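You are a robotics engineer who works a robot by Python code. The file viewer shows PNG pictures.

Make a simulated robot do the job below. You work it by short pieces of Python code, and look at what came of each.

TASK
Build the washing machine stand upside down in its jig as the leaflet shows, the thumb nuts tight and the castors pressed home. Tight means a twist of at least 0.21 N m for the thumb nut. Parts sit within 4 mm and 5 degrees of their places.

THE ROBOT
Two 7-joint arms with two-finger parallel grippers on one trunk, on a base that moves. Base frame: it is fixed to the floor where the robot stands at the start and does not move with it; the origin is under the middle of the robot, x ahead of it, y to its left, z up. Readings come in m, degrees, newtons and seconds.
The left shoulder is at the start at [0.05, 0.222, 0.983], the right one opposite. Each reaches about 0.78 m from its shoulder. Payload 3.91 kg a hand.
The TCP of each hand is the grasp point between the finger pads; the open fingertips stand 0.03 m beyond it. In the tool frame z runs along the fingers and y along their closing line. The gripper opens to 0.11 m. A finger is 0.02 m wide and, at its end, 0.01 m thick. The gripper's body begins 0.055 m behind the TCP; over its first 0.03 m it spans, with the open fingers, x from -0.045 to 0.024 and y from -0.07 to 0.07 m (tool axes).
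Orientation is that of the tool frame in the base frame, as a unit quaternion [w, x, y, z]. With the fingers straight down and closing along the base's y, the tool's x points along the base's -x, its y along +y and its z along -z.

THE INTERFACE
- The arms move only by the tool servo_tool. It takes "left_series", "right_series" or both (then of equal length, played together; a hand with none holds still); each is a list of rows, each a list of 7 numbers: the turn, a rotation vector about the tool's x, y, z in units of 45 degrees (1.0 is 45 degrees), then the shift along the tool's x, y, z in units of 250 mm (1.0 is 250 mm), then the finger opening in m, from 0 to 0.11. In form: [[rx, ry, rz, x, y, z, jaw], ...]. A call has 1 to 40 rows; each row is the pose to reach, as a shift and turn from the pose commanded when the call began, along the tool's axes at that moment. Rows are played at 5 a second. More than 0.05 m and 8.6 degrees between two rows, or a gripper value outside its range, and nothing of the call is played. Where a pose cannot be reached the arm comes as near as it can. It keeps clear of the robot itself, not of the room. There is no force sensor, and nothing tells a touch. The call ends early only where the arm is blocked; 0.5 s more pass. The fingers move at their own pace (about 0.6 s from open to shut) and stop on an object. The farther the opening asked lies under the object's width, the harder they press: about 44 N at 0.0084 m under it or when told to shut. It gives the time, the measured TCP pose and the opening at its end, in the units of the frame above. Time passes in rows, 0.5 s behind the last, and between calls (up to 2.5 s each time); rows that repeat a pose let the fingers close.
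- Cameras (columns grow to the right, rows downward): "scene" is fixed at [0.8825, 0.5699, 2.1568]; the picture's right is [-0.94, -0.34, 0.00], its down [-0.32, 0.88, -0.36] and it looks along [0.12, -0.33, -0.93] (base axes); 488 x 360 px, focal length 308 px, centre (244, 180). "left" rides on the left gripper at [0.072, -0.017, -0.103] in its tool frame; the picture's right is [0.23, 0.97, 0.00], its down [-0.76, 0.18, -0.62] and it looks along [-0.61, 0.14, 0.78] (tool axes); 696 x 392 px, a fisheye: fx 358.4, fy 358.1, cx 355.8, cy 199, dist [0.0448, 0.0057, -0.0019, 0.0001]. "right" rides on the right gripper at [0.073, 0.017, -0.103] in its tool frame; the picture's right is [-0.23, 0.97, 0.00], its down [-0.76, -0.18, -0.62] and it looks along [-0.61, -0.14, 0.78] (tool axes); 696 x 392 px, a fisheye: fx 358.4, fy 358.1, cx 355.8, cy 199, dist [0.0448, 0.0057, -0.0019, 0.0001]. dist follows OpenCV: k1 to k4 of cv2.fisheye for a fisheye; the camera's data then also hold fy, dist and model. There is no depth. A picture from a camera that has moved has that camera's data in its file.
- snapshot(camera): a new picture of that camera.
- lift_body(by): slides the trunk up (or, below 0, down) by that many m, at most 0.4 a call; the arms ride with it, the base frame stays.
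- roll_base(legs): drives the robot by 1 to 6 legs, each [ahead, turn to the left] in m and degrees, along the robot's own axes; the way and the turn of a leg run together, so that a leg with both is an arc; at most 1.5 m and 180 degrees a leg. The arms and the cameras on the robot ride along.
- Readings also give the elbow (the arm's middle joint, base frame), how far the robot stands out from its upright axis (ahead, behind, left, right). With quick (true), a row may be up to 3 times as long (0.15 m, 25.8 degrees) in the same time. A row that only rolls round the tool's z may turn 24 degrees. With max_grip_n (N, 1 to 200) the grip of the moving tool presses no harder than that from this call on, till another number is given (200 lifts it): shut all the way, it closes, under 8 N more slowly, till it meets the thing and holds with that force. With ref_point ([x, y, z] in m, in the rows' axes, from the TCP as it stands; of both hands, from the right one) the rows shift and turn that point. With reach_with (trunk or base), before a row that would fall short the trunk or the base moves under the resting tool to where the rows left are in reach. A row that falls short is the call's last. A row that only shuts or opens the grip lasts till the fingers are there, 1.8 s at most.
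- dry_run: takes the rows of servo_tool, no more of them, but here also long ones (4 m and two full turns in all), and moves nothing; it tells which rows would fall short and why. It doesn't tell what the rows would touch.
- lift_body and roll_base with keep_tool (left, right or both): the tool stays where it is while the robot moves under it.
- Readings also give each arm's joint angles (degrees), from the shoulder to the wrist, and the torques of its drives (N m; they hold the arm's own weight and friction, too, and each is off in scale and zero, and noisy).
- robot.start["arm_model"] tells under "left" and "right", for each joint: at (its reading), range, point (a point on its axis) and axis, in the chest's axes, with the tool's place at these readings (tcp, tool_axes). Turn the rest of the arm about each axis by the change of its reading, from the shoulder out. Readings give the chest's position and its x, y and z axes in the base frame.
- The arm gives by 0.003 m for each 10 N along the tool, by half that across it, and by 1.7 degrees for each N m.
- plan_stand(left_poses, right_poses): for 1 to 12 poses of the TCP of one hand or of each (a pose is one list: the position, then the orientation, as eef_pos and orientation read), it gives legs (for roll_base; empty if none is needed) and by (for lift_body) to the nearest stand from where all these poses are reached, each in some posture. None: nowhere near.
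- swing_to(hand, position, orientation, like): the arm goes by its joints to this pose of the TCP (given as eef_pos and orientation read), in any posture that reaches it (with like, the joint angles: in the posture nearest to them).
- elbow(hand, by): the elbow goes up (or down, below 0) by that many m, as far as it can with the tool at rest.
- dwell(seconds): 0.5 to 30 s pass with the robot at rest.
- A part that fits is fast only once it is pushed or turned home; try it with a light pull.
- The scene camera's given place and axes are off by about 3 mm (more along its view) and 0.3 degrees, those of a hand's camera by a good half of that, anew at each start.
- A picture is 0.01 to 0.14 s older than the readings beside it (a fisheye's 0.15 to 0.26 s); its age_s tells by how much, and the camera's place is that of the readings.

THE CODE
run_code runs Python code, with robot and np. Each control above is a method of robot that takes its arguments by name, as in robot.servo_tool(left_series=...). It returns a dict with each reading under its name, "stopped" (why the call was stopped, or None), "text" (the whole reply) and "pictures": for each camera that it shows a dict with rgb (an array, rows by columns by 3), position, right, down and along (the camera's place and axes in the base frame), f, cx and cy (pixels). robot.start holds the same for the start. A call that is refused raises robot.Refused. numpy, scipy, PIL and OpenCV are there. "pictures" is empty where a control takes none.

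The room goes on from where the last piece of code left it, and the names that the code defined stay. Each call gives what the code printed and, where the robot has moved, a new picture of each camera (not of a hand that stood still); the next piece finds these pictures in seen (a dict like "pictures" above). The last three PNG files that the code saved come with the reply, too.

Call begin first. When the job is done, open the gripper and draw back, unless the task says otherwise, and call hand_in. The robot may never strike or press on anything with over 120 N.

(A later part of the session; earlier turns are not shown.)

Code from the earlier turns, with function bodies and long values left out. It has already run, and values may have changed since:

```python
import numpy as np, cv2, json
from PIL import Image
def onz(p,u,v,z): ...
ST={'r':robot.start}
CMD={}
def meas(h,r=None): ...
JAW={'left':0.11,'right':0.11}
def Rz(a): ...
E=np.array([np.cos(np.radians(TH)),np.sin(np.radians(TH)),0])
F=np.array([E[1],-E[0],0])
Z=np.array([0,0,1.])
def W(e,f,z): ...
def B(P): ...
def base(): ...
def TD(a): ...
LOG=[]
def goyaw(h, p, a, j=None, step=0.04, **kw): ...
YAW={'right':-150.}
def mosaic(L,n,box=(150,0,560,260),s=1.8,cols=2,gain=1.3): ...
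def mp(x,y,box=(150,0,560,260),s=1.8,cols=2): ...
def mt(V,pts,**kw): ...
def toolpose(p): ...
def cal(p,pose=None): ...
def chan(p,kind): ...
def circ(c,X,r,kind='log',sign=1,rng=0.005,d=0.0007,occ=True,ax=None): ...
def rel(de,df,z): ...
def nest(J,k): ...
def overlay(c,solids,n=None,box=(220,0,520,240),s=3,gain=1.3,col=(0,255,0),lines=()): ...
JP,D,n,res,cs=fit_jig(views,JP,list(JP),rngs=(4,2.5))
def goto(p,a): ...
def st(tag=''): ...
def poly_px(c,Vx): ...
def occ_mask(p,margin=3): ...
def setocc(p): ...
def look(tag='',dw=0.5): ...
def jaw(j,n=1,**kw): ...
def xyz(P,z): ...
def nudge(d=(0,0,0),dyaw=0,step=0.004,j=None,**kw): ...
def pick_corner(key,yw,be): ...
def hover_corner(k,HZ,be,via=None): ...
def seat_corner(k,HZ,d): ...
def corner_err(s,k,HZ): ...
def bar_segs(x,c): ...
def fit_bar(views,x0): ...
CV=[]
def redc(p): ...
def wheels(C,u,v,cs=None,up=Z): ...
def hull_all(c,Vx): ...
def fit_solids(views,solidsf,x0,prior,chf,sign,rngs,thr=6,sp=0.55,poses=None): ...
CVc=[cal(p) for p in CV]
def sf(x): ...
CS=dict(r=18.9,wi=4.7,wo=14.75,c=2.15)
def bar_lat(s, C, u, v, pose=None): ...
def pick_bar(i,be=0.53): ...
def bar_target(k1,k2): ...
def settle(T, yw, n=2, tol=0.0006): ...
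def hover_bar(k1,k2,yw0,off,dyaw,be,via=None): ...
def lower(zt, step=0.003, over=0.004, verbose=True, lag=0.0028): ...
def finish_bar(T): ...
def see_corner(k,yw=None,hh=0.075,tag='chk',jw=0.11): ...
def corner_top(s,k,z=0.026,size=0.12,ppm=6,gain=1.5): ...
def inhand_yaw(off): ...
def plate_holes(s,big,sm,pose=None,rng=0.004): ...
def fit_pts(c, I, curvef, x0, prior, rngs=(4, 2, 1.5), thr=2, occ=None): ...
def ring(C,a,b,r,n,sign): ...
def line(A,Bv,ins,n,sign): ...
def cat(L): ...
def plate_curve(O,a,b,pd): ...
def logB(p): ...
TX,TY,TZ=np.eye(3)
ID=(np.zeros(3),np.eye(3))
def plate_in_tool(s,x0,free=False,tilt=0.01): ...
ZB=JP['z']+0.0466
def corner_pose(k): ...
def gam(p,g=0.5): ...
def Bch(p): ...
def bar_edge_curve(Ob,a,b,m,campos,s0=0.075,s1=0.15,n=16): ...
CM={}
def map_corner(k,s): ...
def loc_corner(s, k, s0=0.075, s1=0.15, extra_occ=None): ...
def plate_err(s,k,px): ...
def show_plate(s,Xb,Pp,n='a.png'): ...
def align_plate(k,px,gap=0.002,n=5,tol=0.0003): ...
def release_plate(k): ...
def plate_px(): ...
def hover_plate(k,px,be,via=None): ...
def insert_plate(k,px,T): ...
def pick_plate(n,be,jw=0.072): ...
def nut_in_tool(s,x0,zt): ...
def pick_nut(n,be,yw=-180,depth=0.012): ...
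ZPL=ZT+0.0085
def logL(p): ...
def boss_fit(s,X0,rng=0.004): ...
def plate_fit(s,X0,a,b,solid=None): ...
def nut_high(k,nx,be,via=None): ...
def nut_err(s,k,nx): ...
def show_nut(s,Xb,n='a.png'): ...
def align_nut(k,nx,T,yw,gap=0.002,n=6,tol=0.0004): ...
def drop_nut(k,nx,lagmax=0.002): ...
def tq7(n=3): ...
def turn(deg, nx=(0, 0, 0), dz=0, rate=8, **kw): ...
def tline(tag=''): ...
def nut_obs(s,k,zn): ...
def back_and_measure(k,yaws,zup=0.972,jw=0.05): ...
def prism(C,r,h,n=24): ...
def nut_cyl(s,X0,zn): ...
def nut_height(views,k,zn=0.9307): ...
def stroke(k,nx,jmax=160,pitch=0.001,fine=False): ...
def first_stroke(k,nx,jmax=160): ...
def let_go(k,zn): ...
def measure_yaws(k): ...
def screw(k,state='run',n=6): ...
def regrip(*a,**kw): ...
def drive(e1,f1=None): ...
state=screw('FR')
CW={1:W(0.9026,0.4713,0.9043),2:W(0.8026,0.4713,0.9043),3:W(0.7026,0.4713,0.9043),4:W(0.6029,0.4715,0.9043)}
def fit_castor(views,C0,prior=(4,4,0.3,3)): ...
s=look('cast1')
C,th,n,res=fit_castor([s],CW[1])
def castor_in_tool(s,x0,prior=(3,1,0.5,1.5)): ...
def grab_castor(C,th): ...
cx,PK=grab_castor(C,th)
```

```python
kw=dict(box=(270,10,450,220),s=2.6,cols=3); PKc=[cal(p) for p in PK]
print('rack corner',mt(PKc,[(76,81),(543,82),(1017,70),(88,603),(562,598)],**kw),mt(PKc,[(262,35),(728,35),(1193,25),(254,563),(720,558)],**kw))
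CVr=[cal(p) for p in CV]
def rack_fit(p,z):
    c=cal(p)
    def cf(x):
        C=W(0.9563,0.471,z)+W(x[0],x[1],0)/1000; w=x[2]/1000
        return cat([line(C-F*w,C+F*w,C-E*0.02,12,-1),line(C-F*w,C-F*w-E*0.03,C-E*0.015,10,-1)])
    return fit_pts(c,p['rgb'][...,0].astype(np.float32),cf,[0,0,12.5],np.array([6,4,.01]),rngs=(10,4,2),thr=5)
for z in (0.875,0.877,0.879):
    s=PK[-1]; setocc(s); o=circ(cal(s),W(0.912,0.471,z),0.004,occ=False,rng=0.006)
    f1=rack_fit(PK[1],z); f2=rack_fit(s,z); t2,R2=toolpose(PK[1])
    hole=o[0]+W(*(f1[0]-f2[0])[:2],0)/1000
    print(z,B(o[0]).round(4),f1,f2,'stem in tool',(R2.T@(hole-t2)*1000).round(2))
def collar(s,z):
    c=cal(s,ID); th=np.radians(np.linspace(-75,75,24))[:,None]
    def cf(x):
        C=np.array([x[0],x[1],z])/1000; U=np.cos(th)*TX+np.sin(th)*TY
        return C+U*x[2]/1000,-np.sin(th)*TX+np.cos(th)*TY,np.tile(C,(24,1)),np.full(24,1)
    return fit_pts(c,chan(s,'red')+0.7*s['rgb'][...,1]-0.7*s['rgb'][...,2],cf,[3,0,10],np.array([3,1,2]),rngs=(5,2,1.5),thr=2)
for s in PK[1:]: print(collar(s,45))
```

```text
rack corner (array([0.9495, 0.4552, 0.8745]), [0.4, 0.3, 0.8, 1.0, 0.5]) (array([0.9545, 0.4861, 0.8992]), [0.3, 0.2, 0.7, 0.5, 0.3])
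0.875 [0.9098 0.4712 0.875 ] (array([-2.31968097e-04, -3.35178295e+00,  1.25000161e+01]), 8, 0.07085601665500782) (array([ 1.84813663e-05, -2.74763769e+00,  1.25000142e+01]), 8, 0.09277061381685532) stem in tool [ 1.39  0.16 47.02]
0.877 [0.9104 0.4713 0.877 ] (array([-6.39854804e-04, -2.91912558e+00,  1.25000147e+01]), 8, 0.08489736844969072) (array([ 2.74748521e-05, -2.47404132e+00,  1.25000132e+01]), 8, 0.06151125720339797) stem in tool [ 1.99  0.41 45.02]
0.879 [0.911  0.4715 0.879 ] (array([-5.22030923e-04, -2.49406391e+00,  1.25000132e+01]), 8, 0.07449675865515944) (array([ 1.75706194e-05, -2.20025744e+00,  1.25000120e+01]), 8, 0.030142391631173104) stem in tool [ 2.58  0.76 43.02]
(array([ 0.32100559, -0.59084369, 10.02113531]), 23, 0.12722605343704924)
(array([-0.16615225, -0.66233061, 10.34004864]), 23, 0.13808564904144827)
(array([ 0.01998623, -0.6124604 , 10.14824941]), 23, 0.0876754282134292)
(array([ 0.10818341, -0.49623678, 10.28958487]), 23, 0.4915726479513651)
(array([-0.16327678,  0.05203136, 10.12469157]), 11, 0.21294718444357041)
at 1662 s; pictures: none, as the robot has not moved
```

```python
def rack_fit(p,z):
    c=cal(p)
    def cf(x):
        C=W(0.9495,0.4552,z)+W(x[0],x[1],0)/1000
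        return cat([line(C,C+F*0.03,C-E*0.02+F*.015,14,-1),line(C,C-E*0.03,C-E*0.015+F*.015,12,-1)])
    return fit_pts(c,p['rgb'][...,0].astype(np.float32),cf,[0,0],np.array([4,4]),rngs=(4,2),thr=5)
for z in (0.874,0.875,0.876):
    f1=rack_fit(PK[1],z); t2,R2=toolpose(PK[1])
    for s in (PK[4],PK[5]):
        o=circ(cal(s),W(0.910,0.471,z),0.004,occ=False,rng=0.003); f2=rack_fit(s,z)
        hole=o[0]+W(*(f1[0]-f2[0])[:2],0)/1000
        print(z,f1[0].round(2),f2[0].round(2),f2[1],'stem in tool',(R2.T@(hole-t2)*1000).round(2))
goyaw('right',rel(0.2,0.32,1.04),-180); drive(1.05)
goto(W(1.3,0.25,1.01),-180); goyaw('right',W(1.3,0.25,0.948),-180,step=0.012); st()
z=lower(0.925,step=0.002,lag=0.0024); print('touch',z,'tip in tool',(z-0.8754)*1000)
goyaw('right',xyz(CMD['right'][0],1.02),-180,step=0.015); s=look(); print(castor_in_tool(s,cx)[:3])
```

```text
0.874 [ 0.22 -0.25] [ 0.7 -0.8] 26 stem in tool [8.200e-01 1.000e-02 4.802e+01]
0.874 [ 0.22 -0.25] [0.59 0.42] 18 stem in tool [ 7.300e-01 -1.000e-02  4.802e+01]
0.875 [ 0.41 -0.04] [ 0.86 -0.62] 26 stem in tool [ 1.25  0.15 47.02]
0.875 [ 0.41 -0.04] [0.71 0.56] 18 stem in tool [ 1.09  0.16 47.02]
0.876 [0.6  0.18] [ 1.02 -0.45] 26 stem in tool [ 1.67  0.28 46.02]
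0.876 [0.6  0.18] [0.84 0.7 ] 18 stem in tool [ 1.46  0.24 46.02]
base [ 1.051 -0.262 14.9  ]
 B [1.298  0.2494 0.9483] err [-2.  -0.6  0.3] rerr [ 0.13 -0.1  -0.13] w 0.0287 q [  7 118 -49 112 -73  44   0] tq [5.57, 8.68, 3.09, -1.13, 0.15, -0.12, -0.04]
 B [1.2989 0.2492 0.9466] err [-1.1 -0.8  0.6] rerr [ 0.13 -0.1  -0.13] w 0.0287 q [  7 117 -49 112 -73  44   0] tq [4.37, 8.01, 3.35, -1.08, 0.07, -0.19, 0.01]
 B [1.2997 0.2502 0.9445] err [-0.3  0.2  0.5] rerr [ 0.13 -0.1  -0.13] w 0.0287 q [  6 117 -49 112 -73  44   0] tq [4.66, 8.12, 3.14, -1.4, 0.06, -0.21, 0.01]
 B [1.2997 0.2489 0.9416] err [-0.3 -1.1 -0.4] rerr [ 0.13 -0.1  -0.13] w 0.0287 q [  6 117 -49 112 -74  44   0] tq [4.46, 8.18, 3.28, -1.37, 0.03, -0.16, -0.04]
 B [1.3005 0.2494 0.9406] err [ 0.5 -0.6  0.6] rerr [ 0.26 -0.2  -0.13] w 0.0287 q [  6 116 -49 112 -74  44   1] tq [4.42, 8.34, 3.12, -1.4, 0.05, -0.19, 0.0]
 B [1.3002 0.2491 0.9388] err [ 0.2 -0.9  0.8] rerr [ 0.26 -0.2  -0.13] w 0.0287 q [  6 116 -48 112 -74  44   1] tq [4.7, 8.25, 3.04, -1.25, 0.06, -0.19, 0.02]
 B [1.3009 0.2504 0.9376] err [0.9 0.4 1.6] rerr [ 0.13 -0.1  -0.13] w 0.0287 q [  6 116 -48 112 -74  44   1] tq [3.52, 7.13, 2.57, -1.46, -0.08, -0.4, 0.03]
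 B [1.3009 0.2505 0.9376] err [0.9 0.5 3.6] rerr [ 0.26 -0.2  -0.13] w 0.0287 q [  6 116 -48 111 -74  44   1] tq [2.54, 6.43, 2.06, -1.27, -0.23, -0.55, 0.06]
touch 0.9376 tip in tool 62.20000000000003
(array([-5.96370362, -0.23372814, 17.91842865, -0.36785231]), [23], 0.22101100963951031)
at 1676 s; pictures: scene, right, left
```

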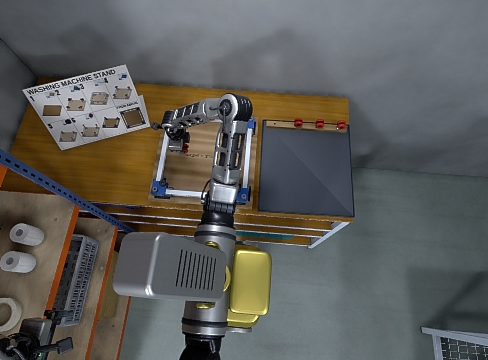

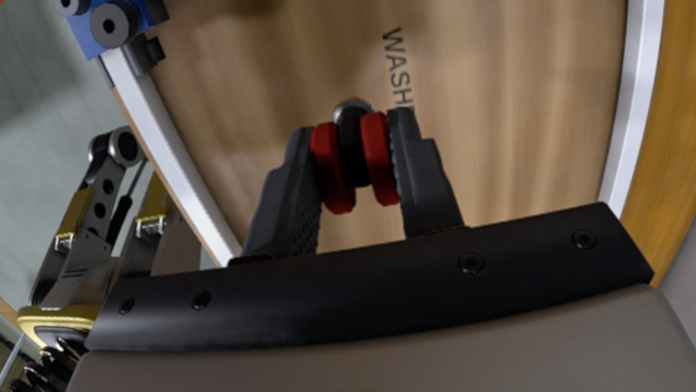

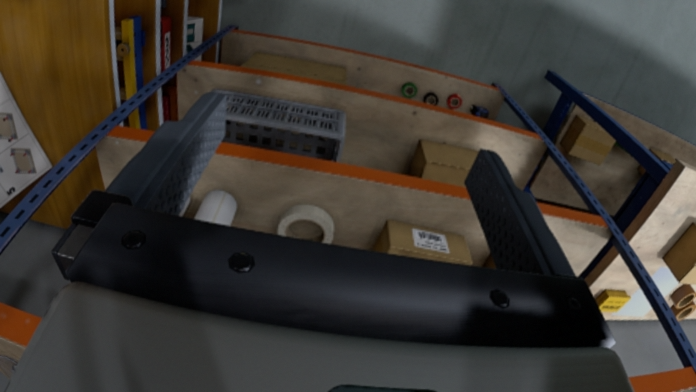

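```python
st()
```

```text
 B [1.3015 0.2512 1.0196] err [ 1.5  1.2 -0.4] rerr [ 0.13 -0.1  -0.13] w 0.0287 q [ 14 126 -47 114 -63  53  -6] tq [3.93, 7.54, 3.4, -2.42, 0.16, -0.08, -0.02]
at 1676 s; pictures: none, as the robot has not moved
```

```python
print(cx, YAW, JAW, base())
for k in CM: print(k,B(CM[k][0]).round(4),CM[k][1].round(2))
```

```text
[-5.90561216 -0.26492866 17.74561722 -0.41638596] {'right': -180} {'left': 0.11, 'right': 0.0} (np.float64(1.0512229124366783), np.float64(-0.26157673514314617), 14.9)
NR [1.0306 0.0864 0.9223] [-0.01 -0.03  0.06  0.08]
FR [1.0278 0.4663 0.9223] [ 0.29  0.14 -0.04 -0.17]
FL [1.4083 0.4693 0.9223] [-0.12 -0.11 -0.67  0.03]
NL [1.412  0.0893 0.9223] [ 0.43  0.09 -0.73 -0.01]
at 1676 s; pictures: none, as the robot has not moved
```

```python
goyaw('right',W(1.3,0.25,1.04),-180,step=0.03)
drive(1.1)
k='NL'; yw=-180.5
STEM=np.array([cx[0]+7,cx[1]+0.3,cx[2]+44.4])/1000
def over(X,yw,ztip):
    return xyz(X,ztip)-TD(yw)@STEM
goto(over(CM[k][0],yw,0.975),yw); st()
s=look('c1'); print(CS)
goyaw('right',over(CM[k][0],yw,0.955),yw,step=0.01); s2=look('c1'); st()
for p in (s,s2):
    X,sc=boss_fit(p,CM[k][0]); print(B(X).round(4),sc)
mosaic([gam(s,0.7),gam(s2,0.7)],'a.png',box=(200,0,520,240),s=2.4,gain=1)
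```

```text
base [ 1.104 -0.265 17.5  ]
 B [1.4102 0.0893 1.0362] err [-0.7 -0.  -0.9] rerr [-0.11 -0.02  0.01] w 0.0287 q [  3 112 -13 130 -78  69  36] tq [6.8, 6.29, 3.86, -1.26, 0.24, 0.0, -0.17]
{'r': 18.9, 'wi': 4.7, 'wo': 14.75, 'c': 2.15}
 B [1.4106 0.0891 1.0162] err [-0.3 -0.2 -0.9] rerr [0.   0.   0.13] w 0.0287 q [  0 110 -13 130 -82  67  38] tq [6.72, 6.77, 3.84, -0.51, 0.12, -0.06, -0.07]
[1.411  0.0902 0.9223] 8.791641235351562
[1.4111 0.0907 0.9223] 8.872579574584961
at 1683 s; pictures: scene, right, left, a.png
```

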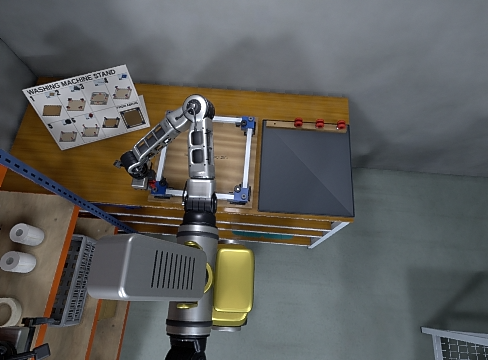

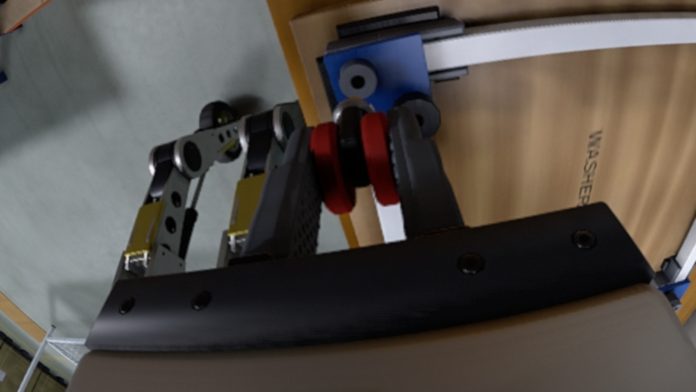

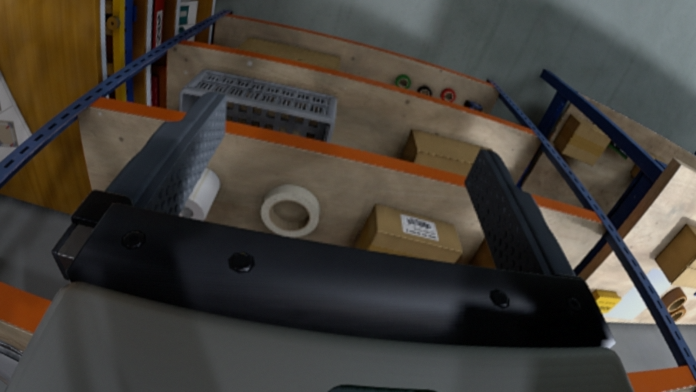

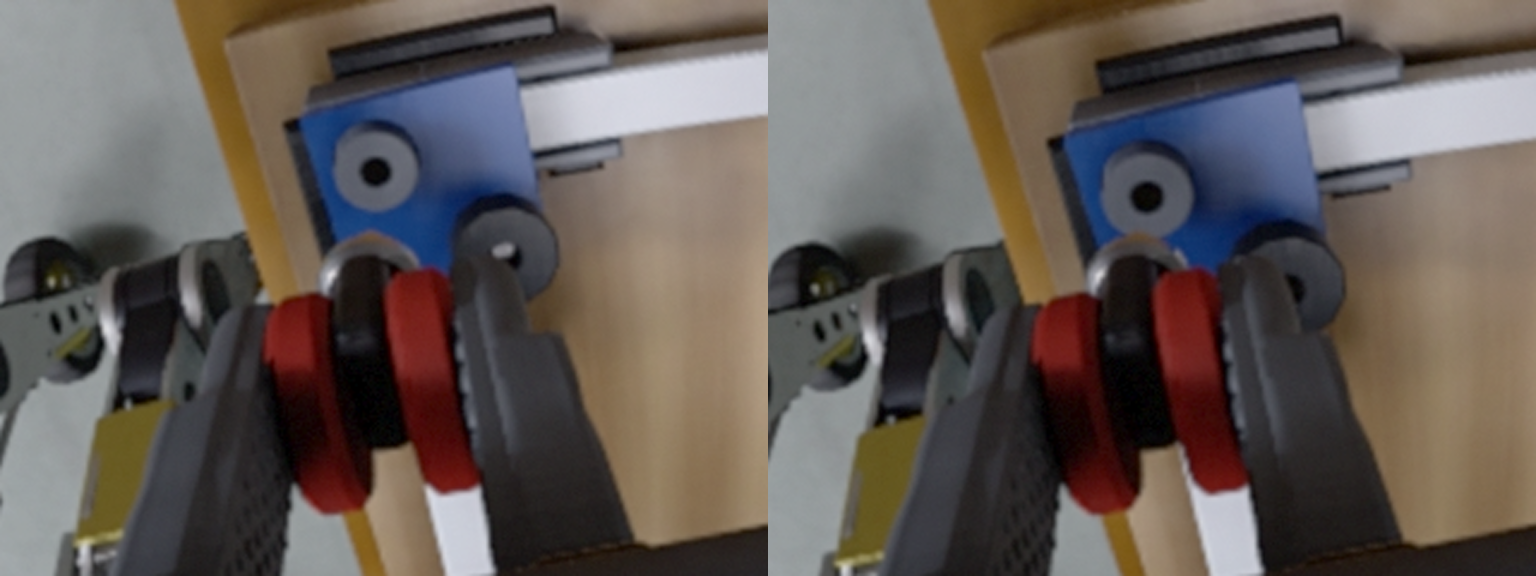

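```python
def rep(s,X0,rng=0.003):
    X,sc=boss_fit(s,X0,rng); t,R=toolpose(s); tip=t+R@STEM
    print('hole',B(X).round(4),round(sc,1),'tip',B(tip).round(4),'d',(B(X-tip)*1000).round(2)); return X,tip
X=W(1.4111,0.0905,ZB); P=[]
for zt in (0.942,0.934,0.928,0.925):
    goyaw('right',over(X,yw,zt+0.0007),yw,step=0.005); s=look('c1'); P.append(s); rep(s,X)
mosaic([gam(p,0.7) for p in P],'a.png',box=(280,20,460,170),s=4,gain=1)
```

```text
hole [1.4104 0.091  0.9223] 8.6 tip [1.4093 0.0913 0.9434] d [  1.05  -0.31 -21.1 ]
hole [1.4104 0.0903 0.9223] 6.9 tip [1.4095 0.0894 0.9348] d [  0.92   0.88 -12.52]
hole [1.4113 0.0902 0.9223] 2.7 tip [1.4107 0.0904 0.9281] d [ 0.57 -0.18 -5.81]
hole [1.4101 0.0897 0.9223] 3.4 tip [1.4088 0.0892 0.9271] d [ 1.31  0.49 -4.74]
at 1688 s; pictures: scene, right, a.png
```

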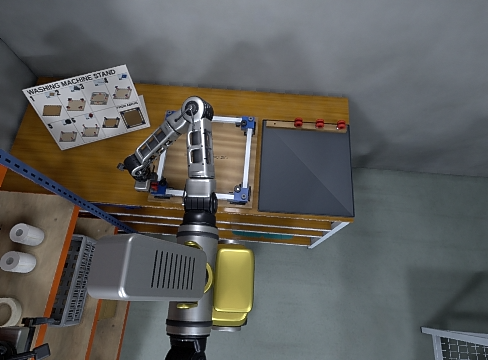

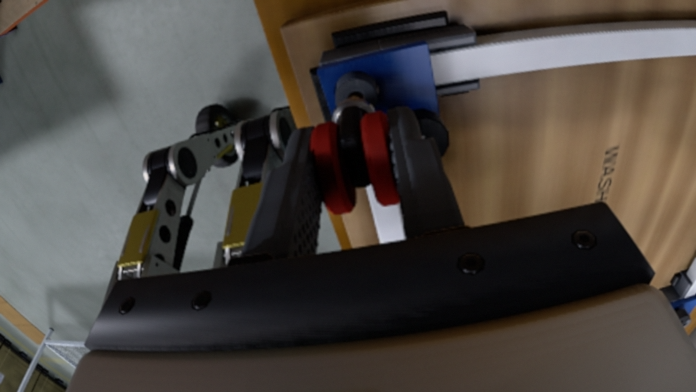

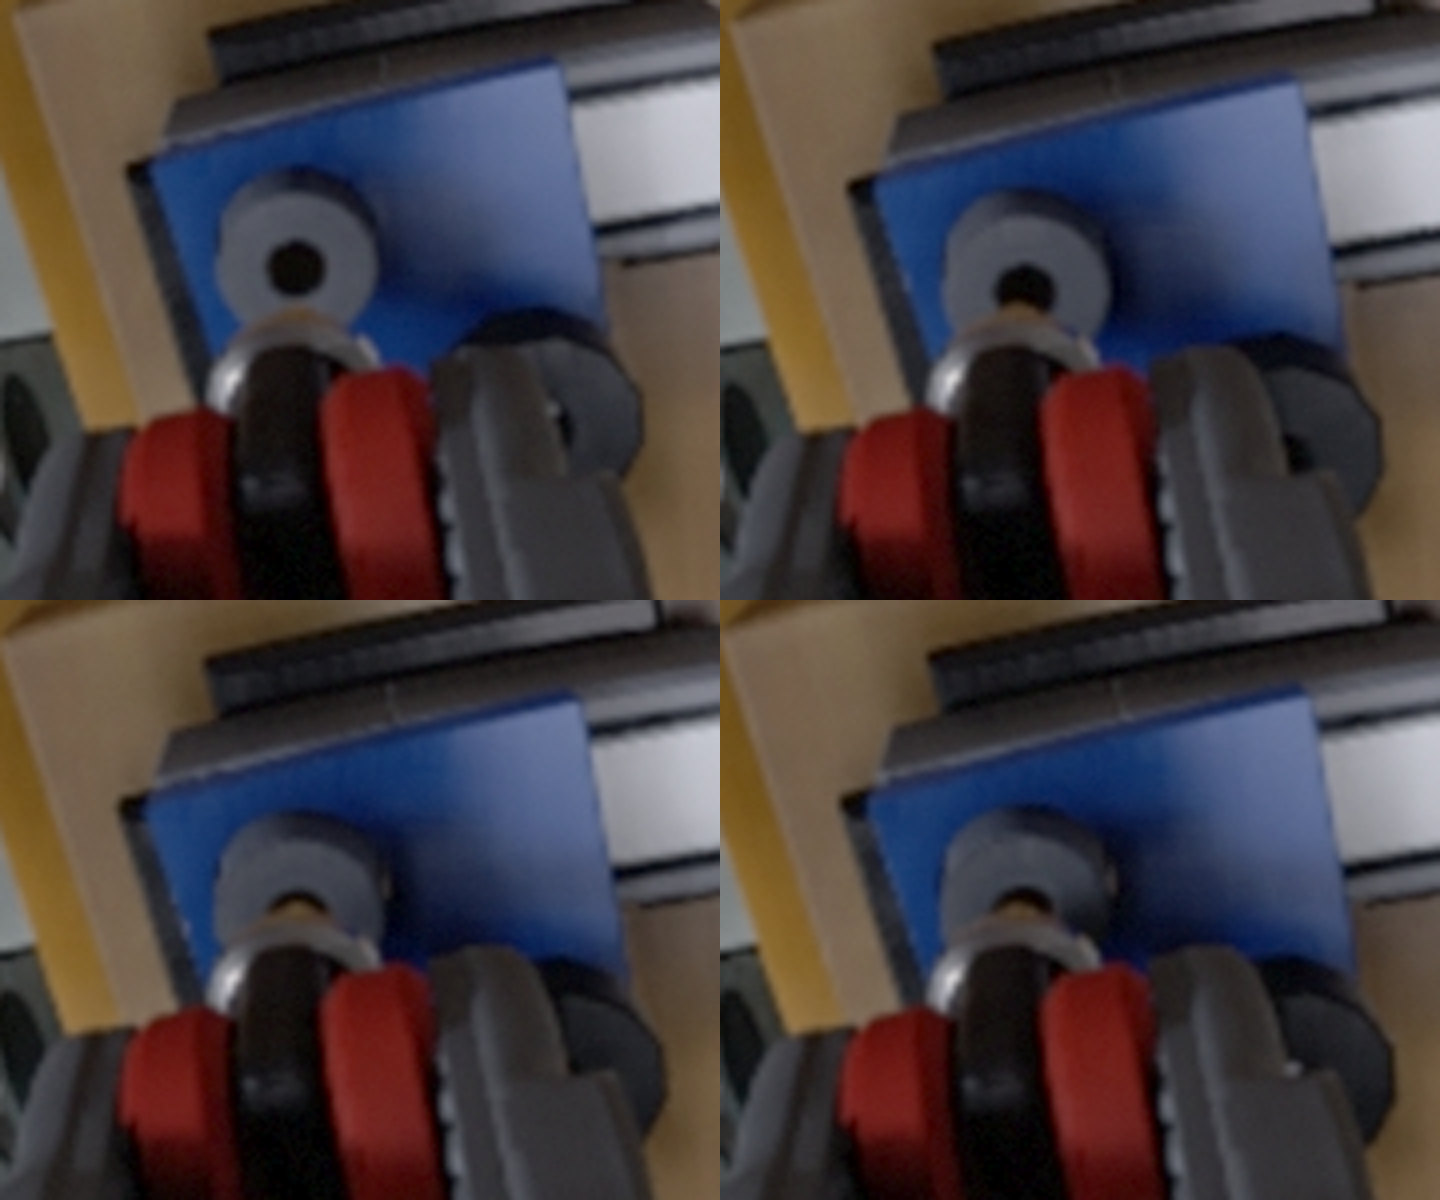

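```python
def cast_occ(s):
    c=cal(s,ID); oc=occ_mask(s)
    for Vx in wheels(cx[:3]/1000,TX,TY,up=-TZ): cv2.fillConvexPoly(oc,poly_px(c,Vx),1)
    th=np.linspace(0,2*np.pi,16,endpoint=False); U=np.cos(th)[:,None]*TX+np.sin(th)[:,None]*TY
    cv2.fillConvexPoly(oc,poly_px(c,np.vstack([STEM-TZ*h+U*r for h,r in ((0,.004),(.014,.0125),(.03,.0125))])),1)
    return cv2.dilate(oc,np.ones((3,3),np.uint8))
def pl_occ(s,k,Xb):
    c=cal(s); oc=cast_occ(s); O,a,b=nest(JP,k)
    th=np.linspace(0,2*np.pi,16,endpoint=False); U=np.cos(th)[:,None]*E+np.sin(th)[:,None]*F
    cv2.fillConvexPoly(oc,poly_px(c,np.vstack([xyz(Xb,z)+U*0.0122 for z in (ZPL,ZB)])),1)
    cv2.fillConvexPoly(oc,poly_px(c,np.vstack([xyz(Xb+0.029*(a+b),z)+U*0.0165 for z in (ZPL,0.9305)])),1)
    return oc
def pl_curve(k,Xb,m):
    O,a,b=nest(JP,k); R=Rz(m[4]); a,b=R@a,R@b; O=xyz(Xb,ZPL)
    u0,u1,v0,v1=-.017+m[0]/1000,.042+m[1]/1000,-.017+m[2]/1000,.042+m[3]/1000
    Cn=[O+a*u+b*v for u,v in ((u0,v0),(u1,v0),(u1,v1),(u0,v1))]
    return cat([line(Cn[i],Cn[(i+1)%4],O+.0125*(a+b),22,-1) for i in range(4)])
def pl_map(k,s,Xb,m0=None):
    m,n,res=fit_pts(cal(s),chan(s,'blue'),lambda m: pl_curve(k,Xb,m),np.zeros(5) if m0 is None else m0,np.array([3,3,3,3,2.]),rngs=(6,3,2),thr=4,occ=pl_occ(s,k,Xb))
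    return m,n,res
def pl_loc(k,s,Xb,m):
    x,n,res=fit_pts(cal(s),chan(s,'blue'),lambda x: pl_curve(k,Xb+W(x[0],x[1],0)/1000,m+np.array([0,0,0,0,x[2]])),np.zeros(3),np.array([2,2,.15]),rngs=(5,3,2),thr=4,occ=pl_occ(s,k,Xb))
    return Xb+W(x[0],x[1],0)/1000,n,res
ms=[]
for s in LOG[-6:-3]:
    Xb,sc=boss_fit(s,X); m,n,res=pl_map(k,s,Xb); print(m.round(2),n,round(res,2)); ms.append(m)
PM=np.mean(ms[1:],0); ims=[]
for s in LOG[-6:]:
    Xb,n,res=pl_loc(k,s,X,PM); t,R=toolpose(s); print(B(Xb).round(4),n,round(res,2),(B(Xb-t-R@STEM)*1000).round(2))
    th=np.linspace(0,2*np.pi,16,endpoint=False); U=np.cos(th)[:,None]*E+np.sin(th)[:,None]*F
    ims.append(overlay(cal(s),[],box=(280,20,460,170),s=4,gain=1.8,lines=list(pl_curve(k,Xb,PM)[0])+list(t+R@STEM+U*0.0035)))
Image.fromarray(np.vstack([np.hstack(ims[:2]),np.hstack(ims[-2:])])).save('a.png')
```

```text
[ 0.35 -0.19 -0.12 -0.33  2.91] 49 0.13
[ 0.23 -0.11 -0.14 -0.22  2.85] 47 0.14
[ 0.21 -0.94 -0.1  -0.17  3.5 ] 45 0.23
[1.411  0.0902 0.9223] 50 0.14 [ -0.25   0.72 -51.26]
[1.4111 0.0908 0.9223] 47 0.15 [ -0.33   1.58 -31.79]
[1.4104 0.091  0.9223] 48 0.26 [  1.08  -0.3  -21.1 ]
[1.4098 0.0903 0.9223] 44 0.25 [  0.35   0.86 -12.52]
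[1.4113 0.0902 0.9223] 45 0.46 [ 0.56 -0.22 -5.81]
[1.4096 0.09   0.9223] 45 0.5 [ 0.84  0.75 -4.74]
at 1688 s; pictures: a.png
```

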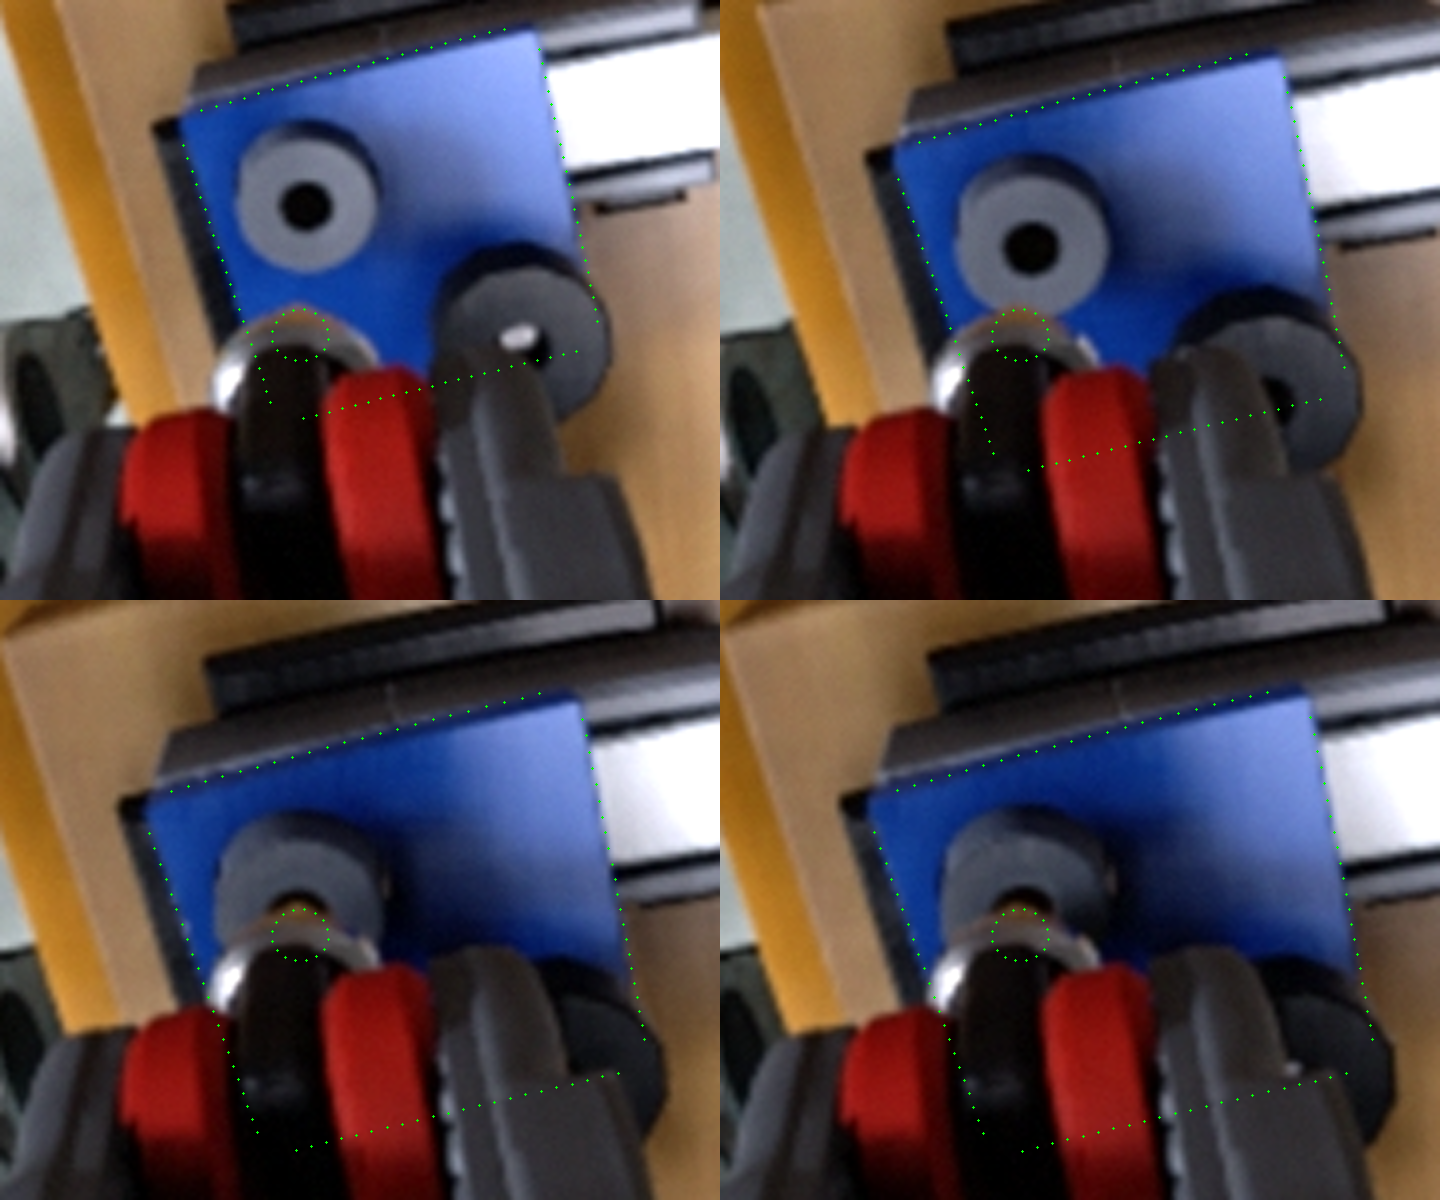

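```python
def cerr(s,tag=''):
    Xb,n,res=pl_loc(k,s,X,PM); t,R=toolpose(s); d=Xb-t-R@STEM
    print(tag,'hole',B(Xb).round(4),n,round(res,2),'d',(B(d)*1000).round(2),'zcmd',round(s['cmd'][0][2],4),'z',round(t[2],4)); return d
nudge(W(0.001,0.0005,-0.002)); s=look('c1'); d=cerr(s); st(); P=[s]
mosaic([gam(p,0.7) for p in P],'a.png',box=(310,50,400,130),s=8,gain=1,cols=1)
```

```text
hole [1.4123 0.0903 0.9223] 40 0.19 d [ 0.78 -0.21 -1.59] zcmd 0.9858 z 0.9861
 B [1.4106 0.0901 0.986 ] err [-0.4 -0.8  0.2] rerr [0.   0.   0.13] w 0.0287 q [ -7 107 -12 129 -88  65  40] tq [6.29, 6.12, 3.72, -0.14, 0.09, -0.05, -0.05]
at 1689 s; pictures: scene, right, a.png
```

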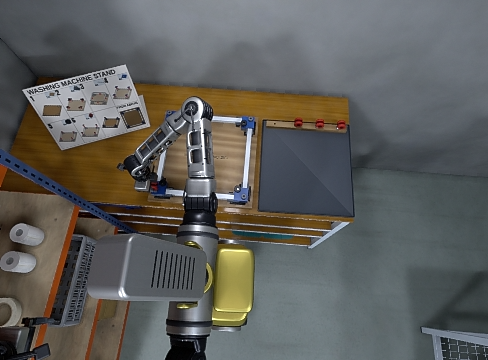

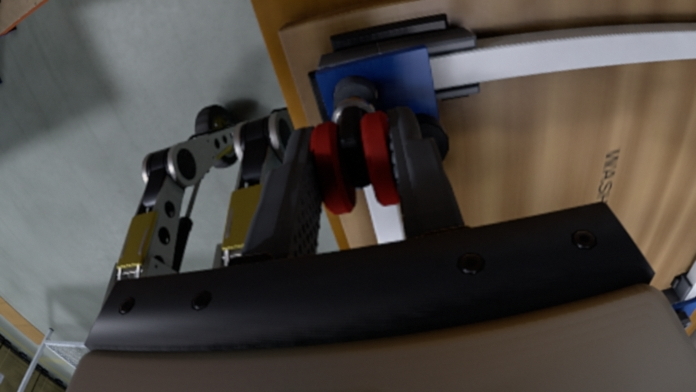

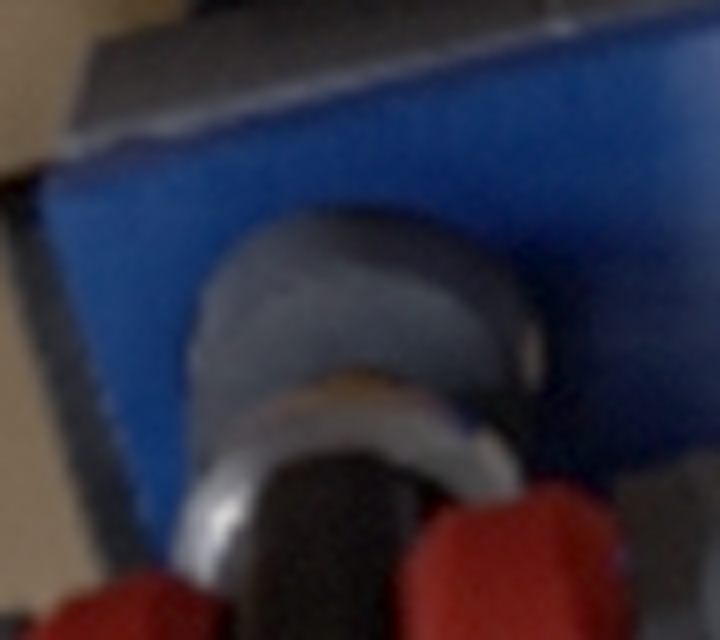

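```python
P=[]
for i in range(5):
    nudge(-Z*0.0015); s=look('c1'); P.append(s); cerr(s); st()
    if meas('right')[0][2]-CMD['right'][0][2]>0.003: break
mosaic([gam(p,0.7) for p in P],'a.png',box=(310,50,400,130),s=5,gain=1,cols=3)
```

```text
hole [1.4113 0.0899 0.9223] 39 0.24 d [ 0.2  -0.3   0.86] zcmd 0.9843 z 0.9836
 B [1.4096 0.09   0.9843] err [-1.4 -0.9 -0. ] rerr [0.   0.   0.13] w 0.0287 q [ -7 106 -12 129 -88  65  40] tq [6.77, 6.28, 3.83, 0.23, 0.16, -0.03, -0.07]
 hole [1.4113 0.09   0.9223] 40 0.2 d [ 0.23 -0.31  0.92] zcmd 0.9828 z 0.9835
 B [1.4095 0.09   0.9842] err [-1.5 -1.   1.4] rerr [-0.11 -0.02  0.13] w 0.0287 q [ -7 106 -11 129 -89  65  40] tq [6.37, 6.05, 3.31, 0.61, 0.15, -0.23, -0.08]
 hole [1.4114 0.0899 0.9223] 37 0.18 d [ 0.26 -0.38  0.95] zcmd 0.9813 z 0.9835
 B [1.4095 0.0902 0.9842] err [-1.5 -0.7  2.9] rerr [0.11 0.02 0.13] w 0.0287 q [ -7 106 -12 129 -88  65  40] tq [5.28, 6.07, 2.62, -0.16, -0.29, -0.09, -0.06]
 hole [1.4112 0.0899 0.9223] 39 0.27 d [-0.16 -0.41  0.95] zcmd 0.9798 z 0.9835
 B [1.4097 0.0901 0.9842] err [-1.3 -0.8  4.4] rerr [-0.02  0.11  0.13] w 0.0287 q [ -7 106 -12 129 -88  65  40] tq [4.11, 5.56, 2.04, -0.52, -0.36, -0.32, -0.06]
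at 1692 s; pictures: scene, a.png
```

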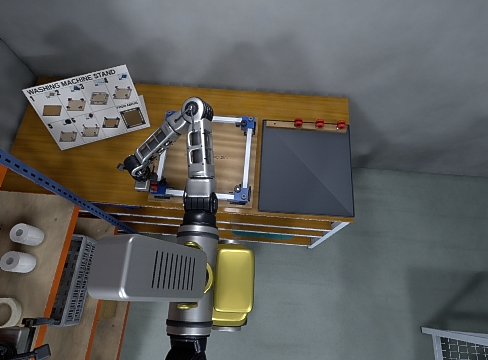

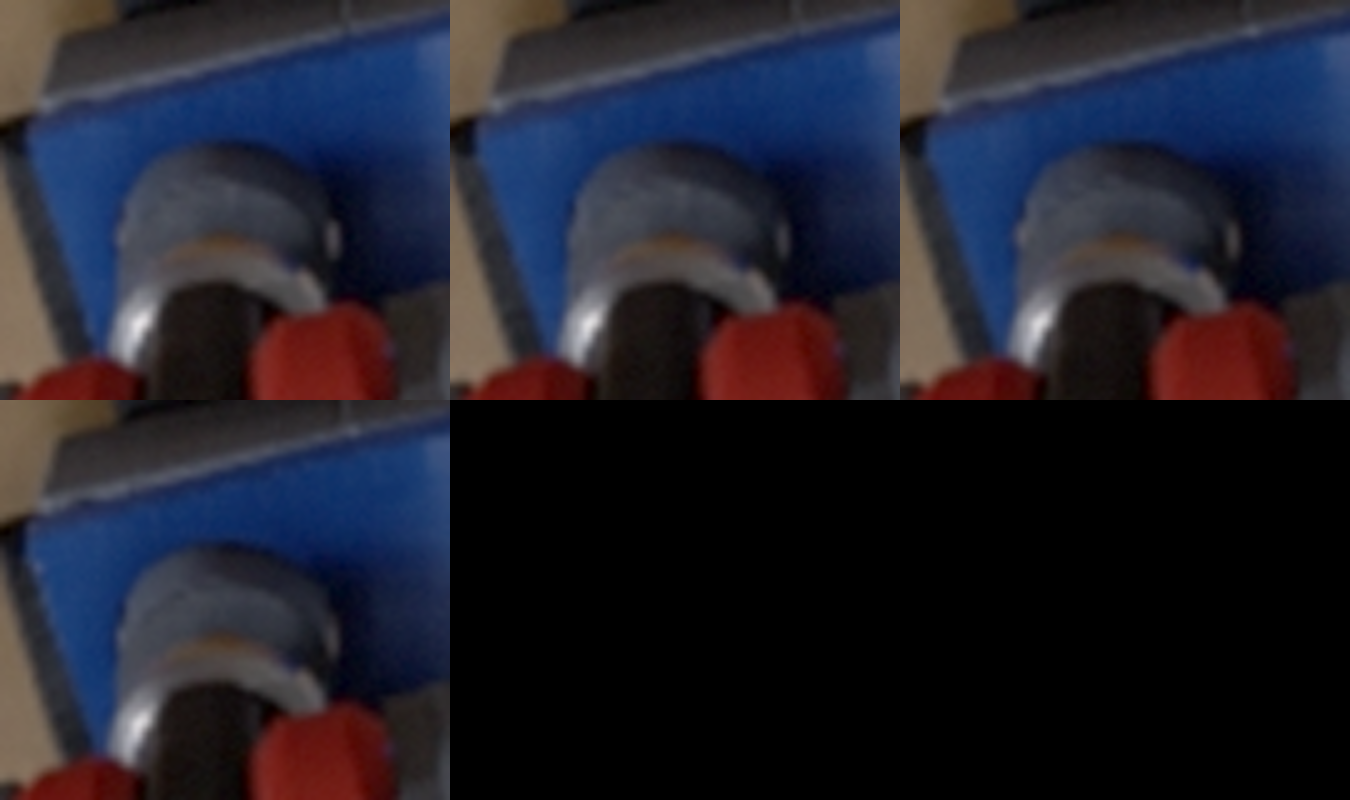

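```python
nudge(Z*0.0045); s=look('c1'); cerr(s); st()
def boss_curve(Xb,cp,rb,n=24):
    v=(cp-Xb); v[2]=0; v/=np.linalg.norm(v); w=np.cross(Z,v)
    th=np.linspace(-1.4,1.4,n); U=np.cos(th)[:,None]*v+np.sin(th)[:,None]*w; T=np.cross(Z,U)
    return xyz(Xb,ZPL)+U*rb,T,np.tile(xyz(Xb,ZPL),(n,1)),np.full(n,1)
ims=[]
th=np.linspace(0,2*np.pi,24,endpoint=False); U=np.cos(th)[:,None]*E+np.sin(th)[:,None]*F
for i,s in enumerate(LOG[-12:]):
    c=cal(s); Xb,n,res=pl_loc(k,s,X,PM); t,R=toolpose(s)
    o=circ(c,xyz(X,ZB),0.00385,occ=False,rng=0.002)
    x,n2,res2=fit_pts(c,chan(s,'blue'),lambda x: boss_curve(X+W(x[0],x[1],0)/1000,c['position'],x[2]/1000),[0,0,10.5],np.array([2,2,1.]),rngs=(4,2,1.5),thr=3,occ=cast_occ(s))
    print(i,round(t[2],4),'plate',(B(Xb-X)*1000).round(2)[:2],'hole',(B(o[0]-X)*1000).round(2)[:2],'boss',x.round(2),n2,round(res2,2),'tip',(B(t+R@STEM-X)*1000).round(2))
    if i in (3,4,5,6,10,11): ims.append(overlay(c,[],box=(330,70,385,120),s=9,gain=2.0,lines=list(Xb+U*0.00385)[::2]))
Image.fromarray(np.vstack([np.hstack(ims[:3]),np.hstack(ims[3:])])).save('a.png')
```

```text
hole [1.412  0.0906 0.9223] 43 0.32 d [-0.09 -1.58  0.84] zcmd 0.9843 z 0.9836
 B [1.4114 0.0928 0.9834] err [ 0.4  1.9 -0.9] rerr [0.   0.   0.01] w 0.0287 q [ -7 106 -12 129 -88  65  40] tq [6.47, 6.11, 3.55, 0.27, 0.08, -0.04, -0.02]
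0 1.0357 plate [-0.14 -0.3 ] hole [-0.  -0.2] boss [-1.09 -0.46 11.84] 24 0.15 tip [ 0.1  -1.02 51.26]
1 1.0163 plate [-0.04  0.29] hole [-0.   0.3] boss [-0.97  0.1  11.8 ] 24 0.09 tip [ 0.29 -1.29 31.79]
2 1.0056 plate [-0.67  0.5 ] hole [-0.7  0.5] boss [-1.56  0.45 11.83] 24 0.12 tip [-1.75  0.81 21.1 ]
3 0.997 plate [-1.27 -0.23] hole [-0.7 -0.2] boss [-2.49 -0.26 12.31] 22 0.21 tip [-1.62 -1.08 12.52]
4 0.9903 plate [ 0.19 -0.34] hole [ 0.2 -0.3] boss [-1.85 -0.31 12.18] 19 0.15 tip [-0.37 -0.12  5.81]
5 0.9892 plate [-1.47 -0.54] hole [-1.  -0.8] boss [-2.51 -0.64 11.74] 20 0.11 tip [-2.31 -1.29  4.74]
6 0.9861 plate [ 1.17 -0.19] hole [-2.5 -2.5] boss [-1.5  -0.2  12.26] 21 0.22 tip [0.39 0.02 1.59]
7 0.9836 plate [ 0.25 -0.58] hole [-2.5 -2.5] boss [-2.17 -0.67 11.94] 20 0.11 tip [ 0.05 -0.28 -0.86]
8 0.9835 plate [ 0.21 -0.54] hole [-2.5 -2.5] boss [-2.07 -0.62 11.78] 20 0.14 tip [-0.02 -0.23 -0.92]
9 0.9835 plate [ 0.27 -0.61] hole [-2.5 -2.5] boss [-2.44 -0.6  12.15] 19 0.19 tip [ 0.01 -0.23 -0.95]
10 0.9835 plate [ 0.07 -0.57] hole [-2.5 -2.5] boss [-1.93 -0.59 11.84] 19 0.17 tip [ 0.22 -0.16 -0.95]
11 0.9836 plate [0.86 0.11] hole [-2.5 -1.2] boss [-1.26  0.06 11.98] 19 0.07 tip [ 0.95  1.69 -0.84]
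at 1694 s; pictures: scene, a.png
```

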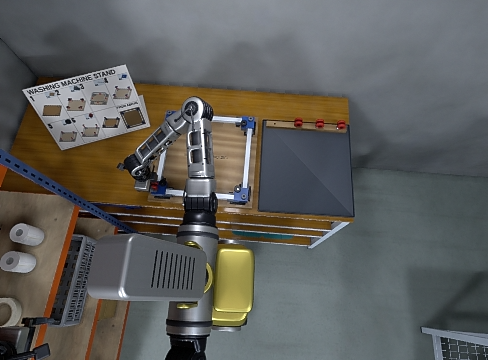

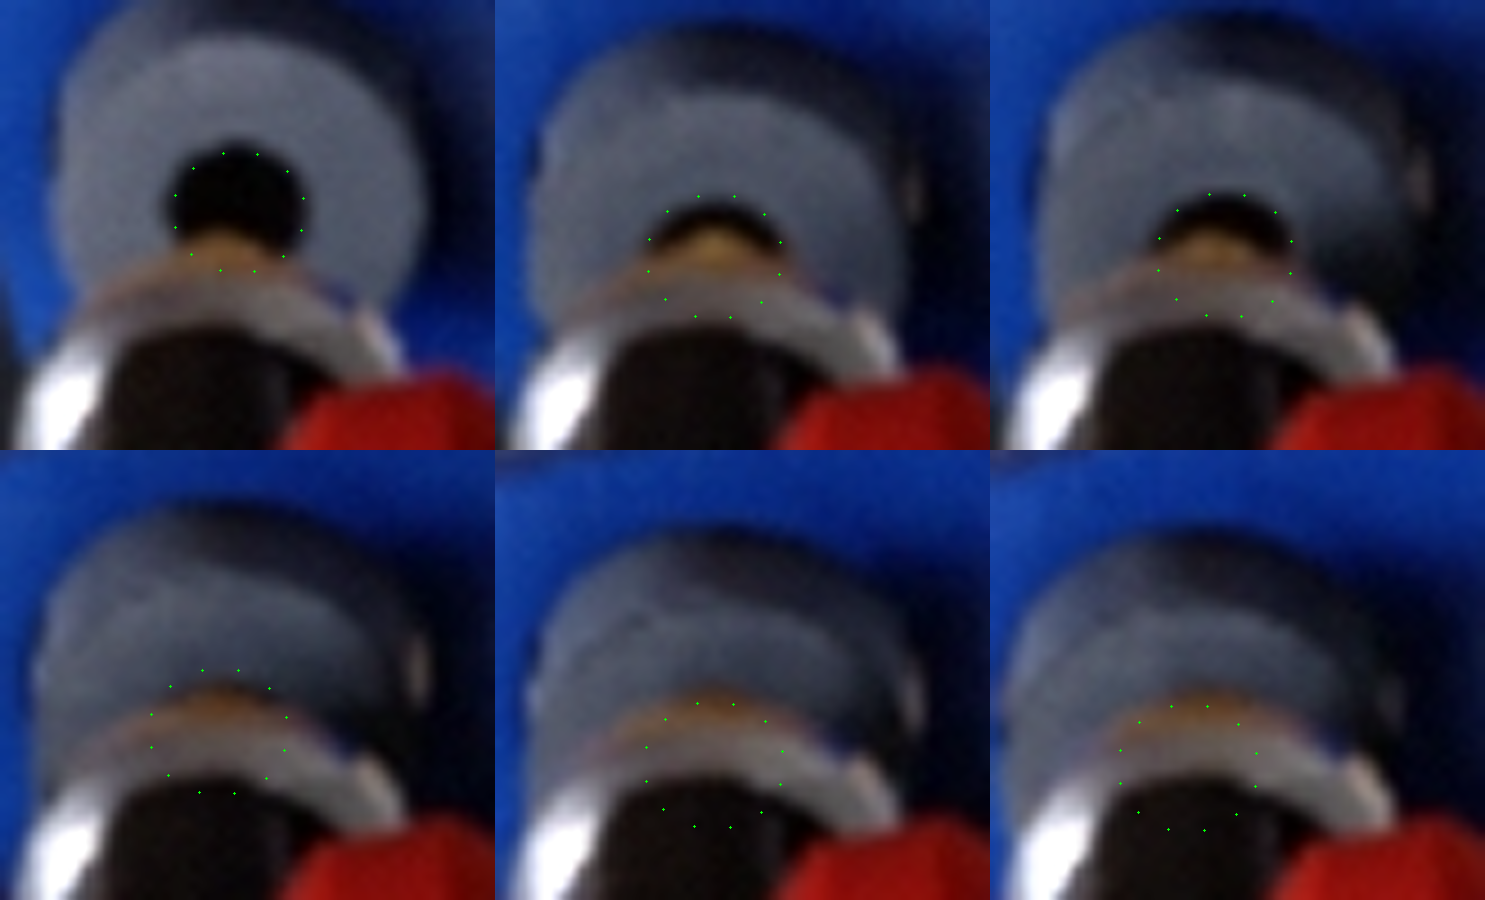

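```python
def boss_loc(s,X,rb=11.82):
    c=cal(s)
    x,n,res=fit_pts(c,chan(s,'blue'),lambda x: boss_curve(X+W(x[0],x[1],0)/1000,c['position'],rb/1000),[0,0],np.array([3,3.]),rngs=(5,2,1.5),thr=3,occ=cast_occ(s))
    return X+W(x[0],x[1],0)/1000,n,res
BO=np.mean([boss_fit(s,X)[0]-boss_loc(s,X)[0] for s in LOG[-12:-9]],0); print(B(BO)*1000)
def cerr2(s,contact=False,tag=''):
    Xb,n,res=boss_loc(s,X); Xb=Xb+BO; t,R=toolpose(s); tip=t+R@STEM; cp=cal(s)['position']
    if contact: Xb=cp+(Xb-cp)*(tip[2]-cp[2])/(Xb[2]-cp[2])
    d=Xb-tip
    print(tag,'hole',B(Xb).round(4),n,round(res,2),'d',(B(d)*1000).round(2),'zcmd',round(s['cmd'][0][2],4),'z',round(t[2],4)); return d
for s in LOG[-5:]: d=cerr2(s,True)
nudge(Z*0.0015+W(-0.0016,-0.0006,0)); s=look('c1'); cerr2(s); st()
```

```text
[0.97322588 0.17059622 0.        ]
 hole [1.4097 0.0899 0.9215] 20 0.13 d [-1.46 -0.33  0.  ] zcmd 0.9843 z 0.9836
 hole [1.4095 0.0899 0.9214] 19 0.11 d [-1.53 -0.34  0.  ] zcmd 0.9828 z 0.9835
 hole [1.4096 0.0899 0.9214] 19 0.12 d [-1.49 -0.35  0.  ] zcmd 0.9813 z 0.9835
 hole [1.4098 0.09   0.9214] 19 0.17 d [-1.56 -0.36  0.  ] zcmd 0.9798 z 0.9835
 hole [1.4106 0.0906 0.9215] 20 0.06 d [-1.4  -1.56  0.  ] zcmd 0.9843 z 0.9836
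 hole [1.411  0.0903 0.9223] 19 0.1 d [ 0.97  0.38 -1.32] zcmd 0.9858 z 0.9858
 B [1.409  0.0902 0.9849] err [-0.4 -0.2 -0.9] rerr [0.   0.   0.01] w 0.0287 q [ -6 107 -13 130 -88  65  40] tq [6.24, 6.18, 3.79, 0.37, 0.11, -0.05, -0.03]
at 1695 s; pictures: scene
```

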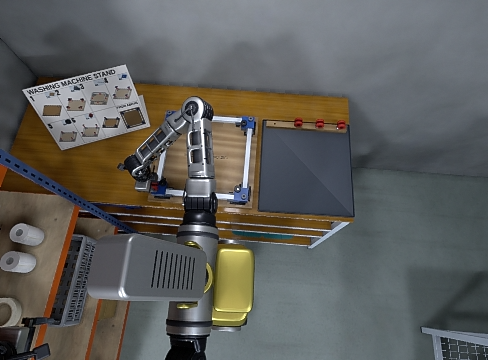

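```python
P=[]
for i in range(3):
    nudge(-Z*0.0015); s=look('c1'); P.append(s); cerr2(s,True); st()
    if meas('right')[0][2]-CMD['right'][0][2]>0.002: break
mosaic([gam(p,0.7) for p in P],'a.png',box=(310,50,400,130),s=5,gain=1,cols=3)
```

```text
hole [1.4107 0.0912 0.923 ] 19 0.15 d [1.08 0.39 0.  ] zcmd 0.9843 z 0.9851
 B [1.4092 0.0901 0.9857] err [-0.2 -0.2  1.4] rerr [0.   0.   0.01] w 0.0287 q [ -6 107 -13 130 -88  65  40] tq [6.99, 6.38, 3.58, 0.09, 0.13, -0.04, -0.03]
 hole [1.4089 0.09   0.9208] 19 0.15 d [0.08 0.04 0.  ] zcmd 0.9828 z 0.983
 B [1.4076 0.0901 0.983 ] err [-1.8 -0.3  0.2] rerr [0.   0.   0.01] w 0.0287 q [ -6 106 -12 129 -89  65  40] tq [6.95, 6.2, 3.98, 0.38, 0.12, -0.05, -0.05]
 hole [1.4094 0.0903 0.9189] 19 0.1 d [-0.38 -0.17  0.  ] zcmd 0.9813 z 0.9811
 B [1.408  0.0906 0.9811] err [-1.4  0.2 -0.2] rerr [0.   0.   0.01] w 0.0287 q [ -7 106 -12 129 -89  65  40] tq [6.56, 6.32, 3.81, 0.54, 0.16, -0.15, -0.03]
at 1698 s; pictures: scene, right, a.png
```

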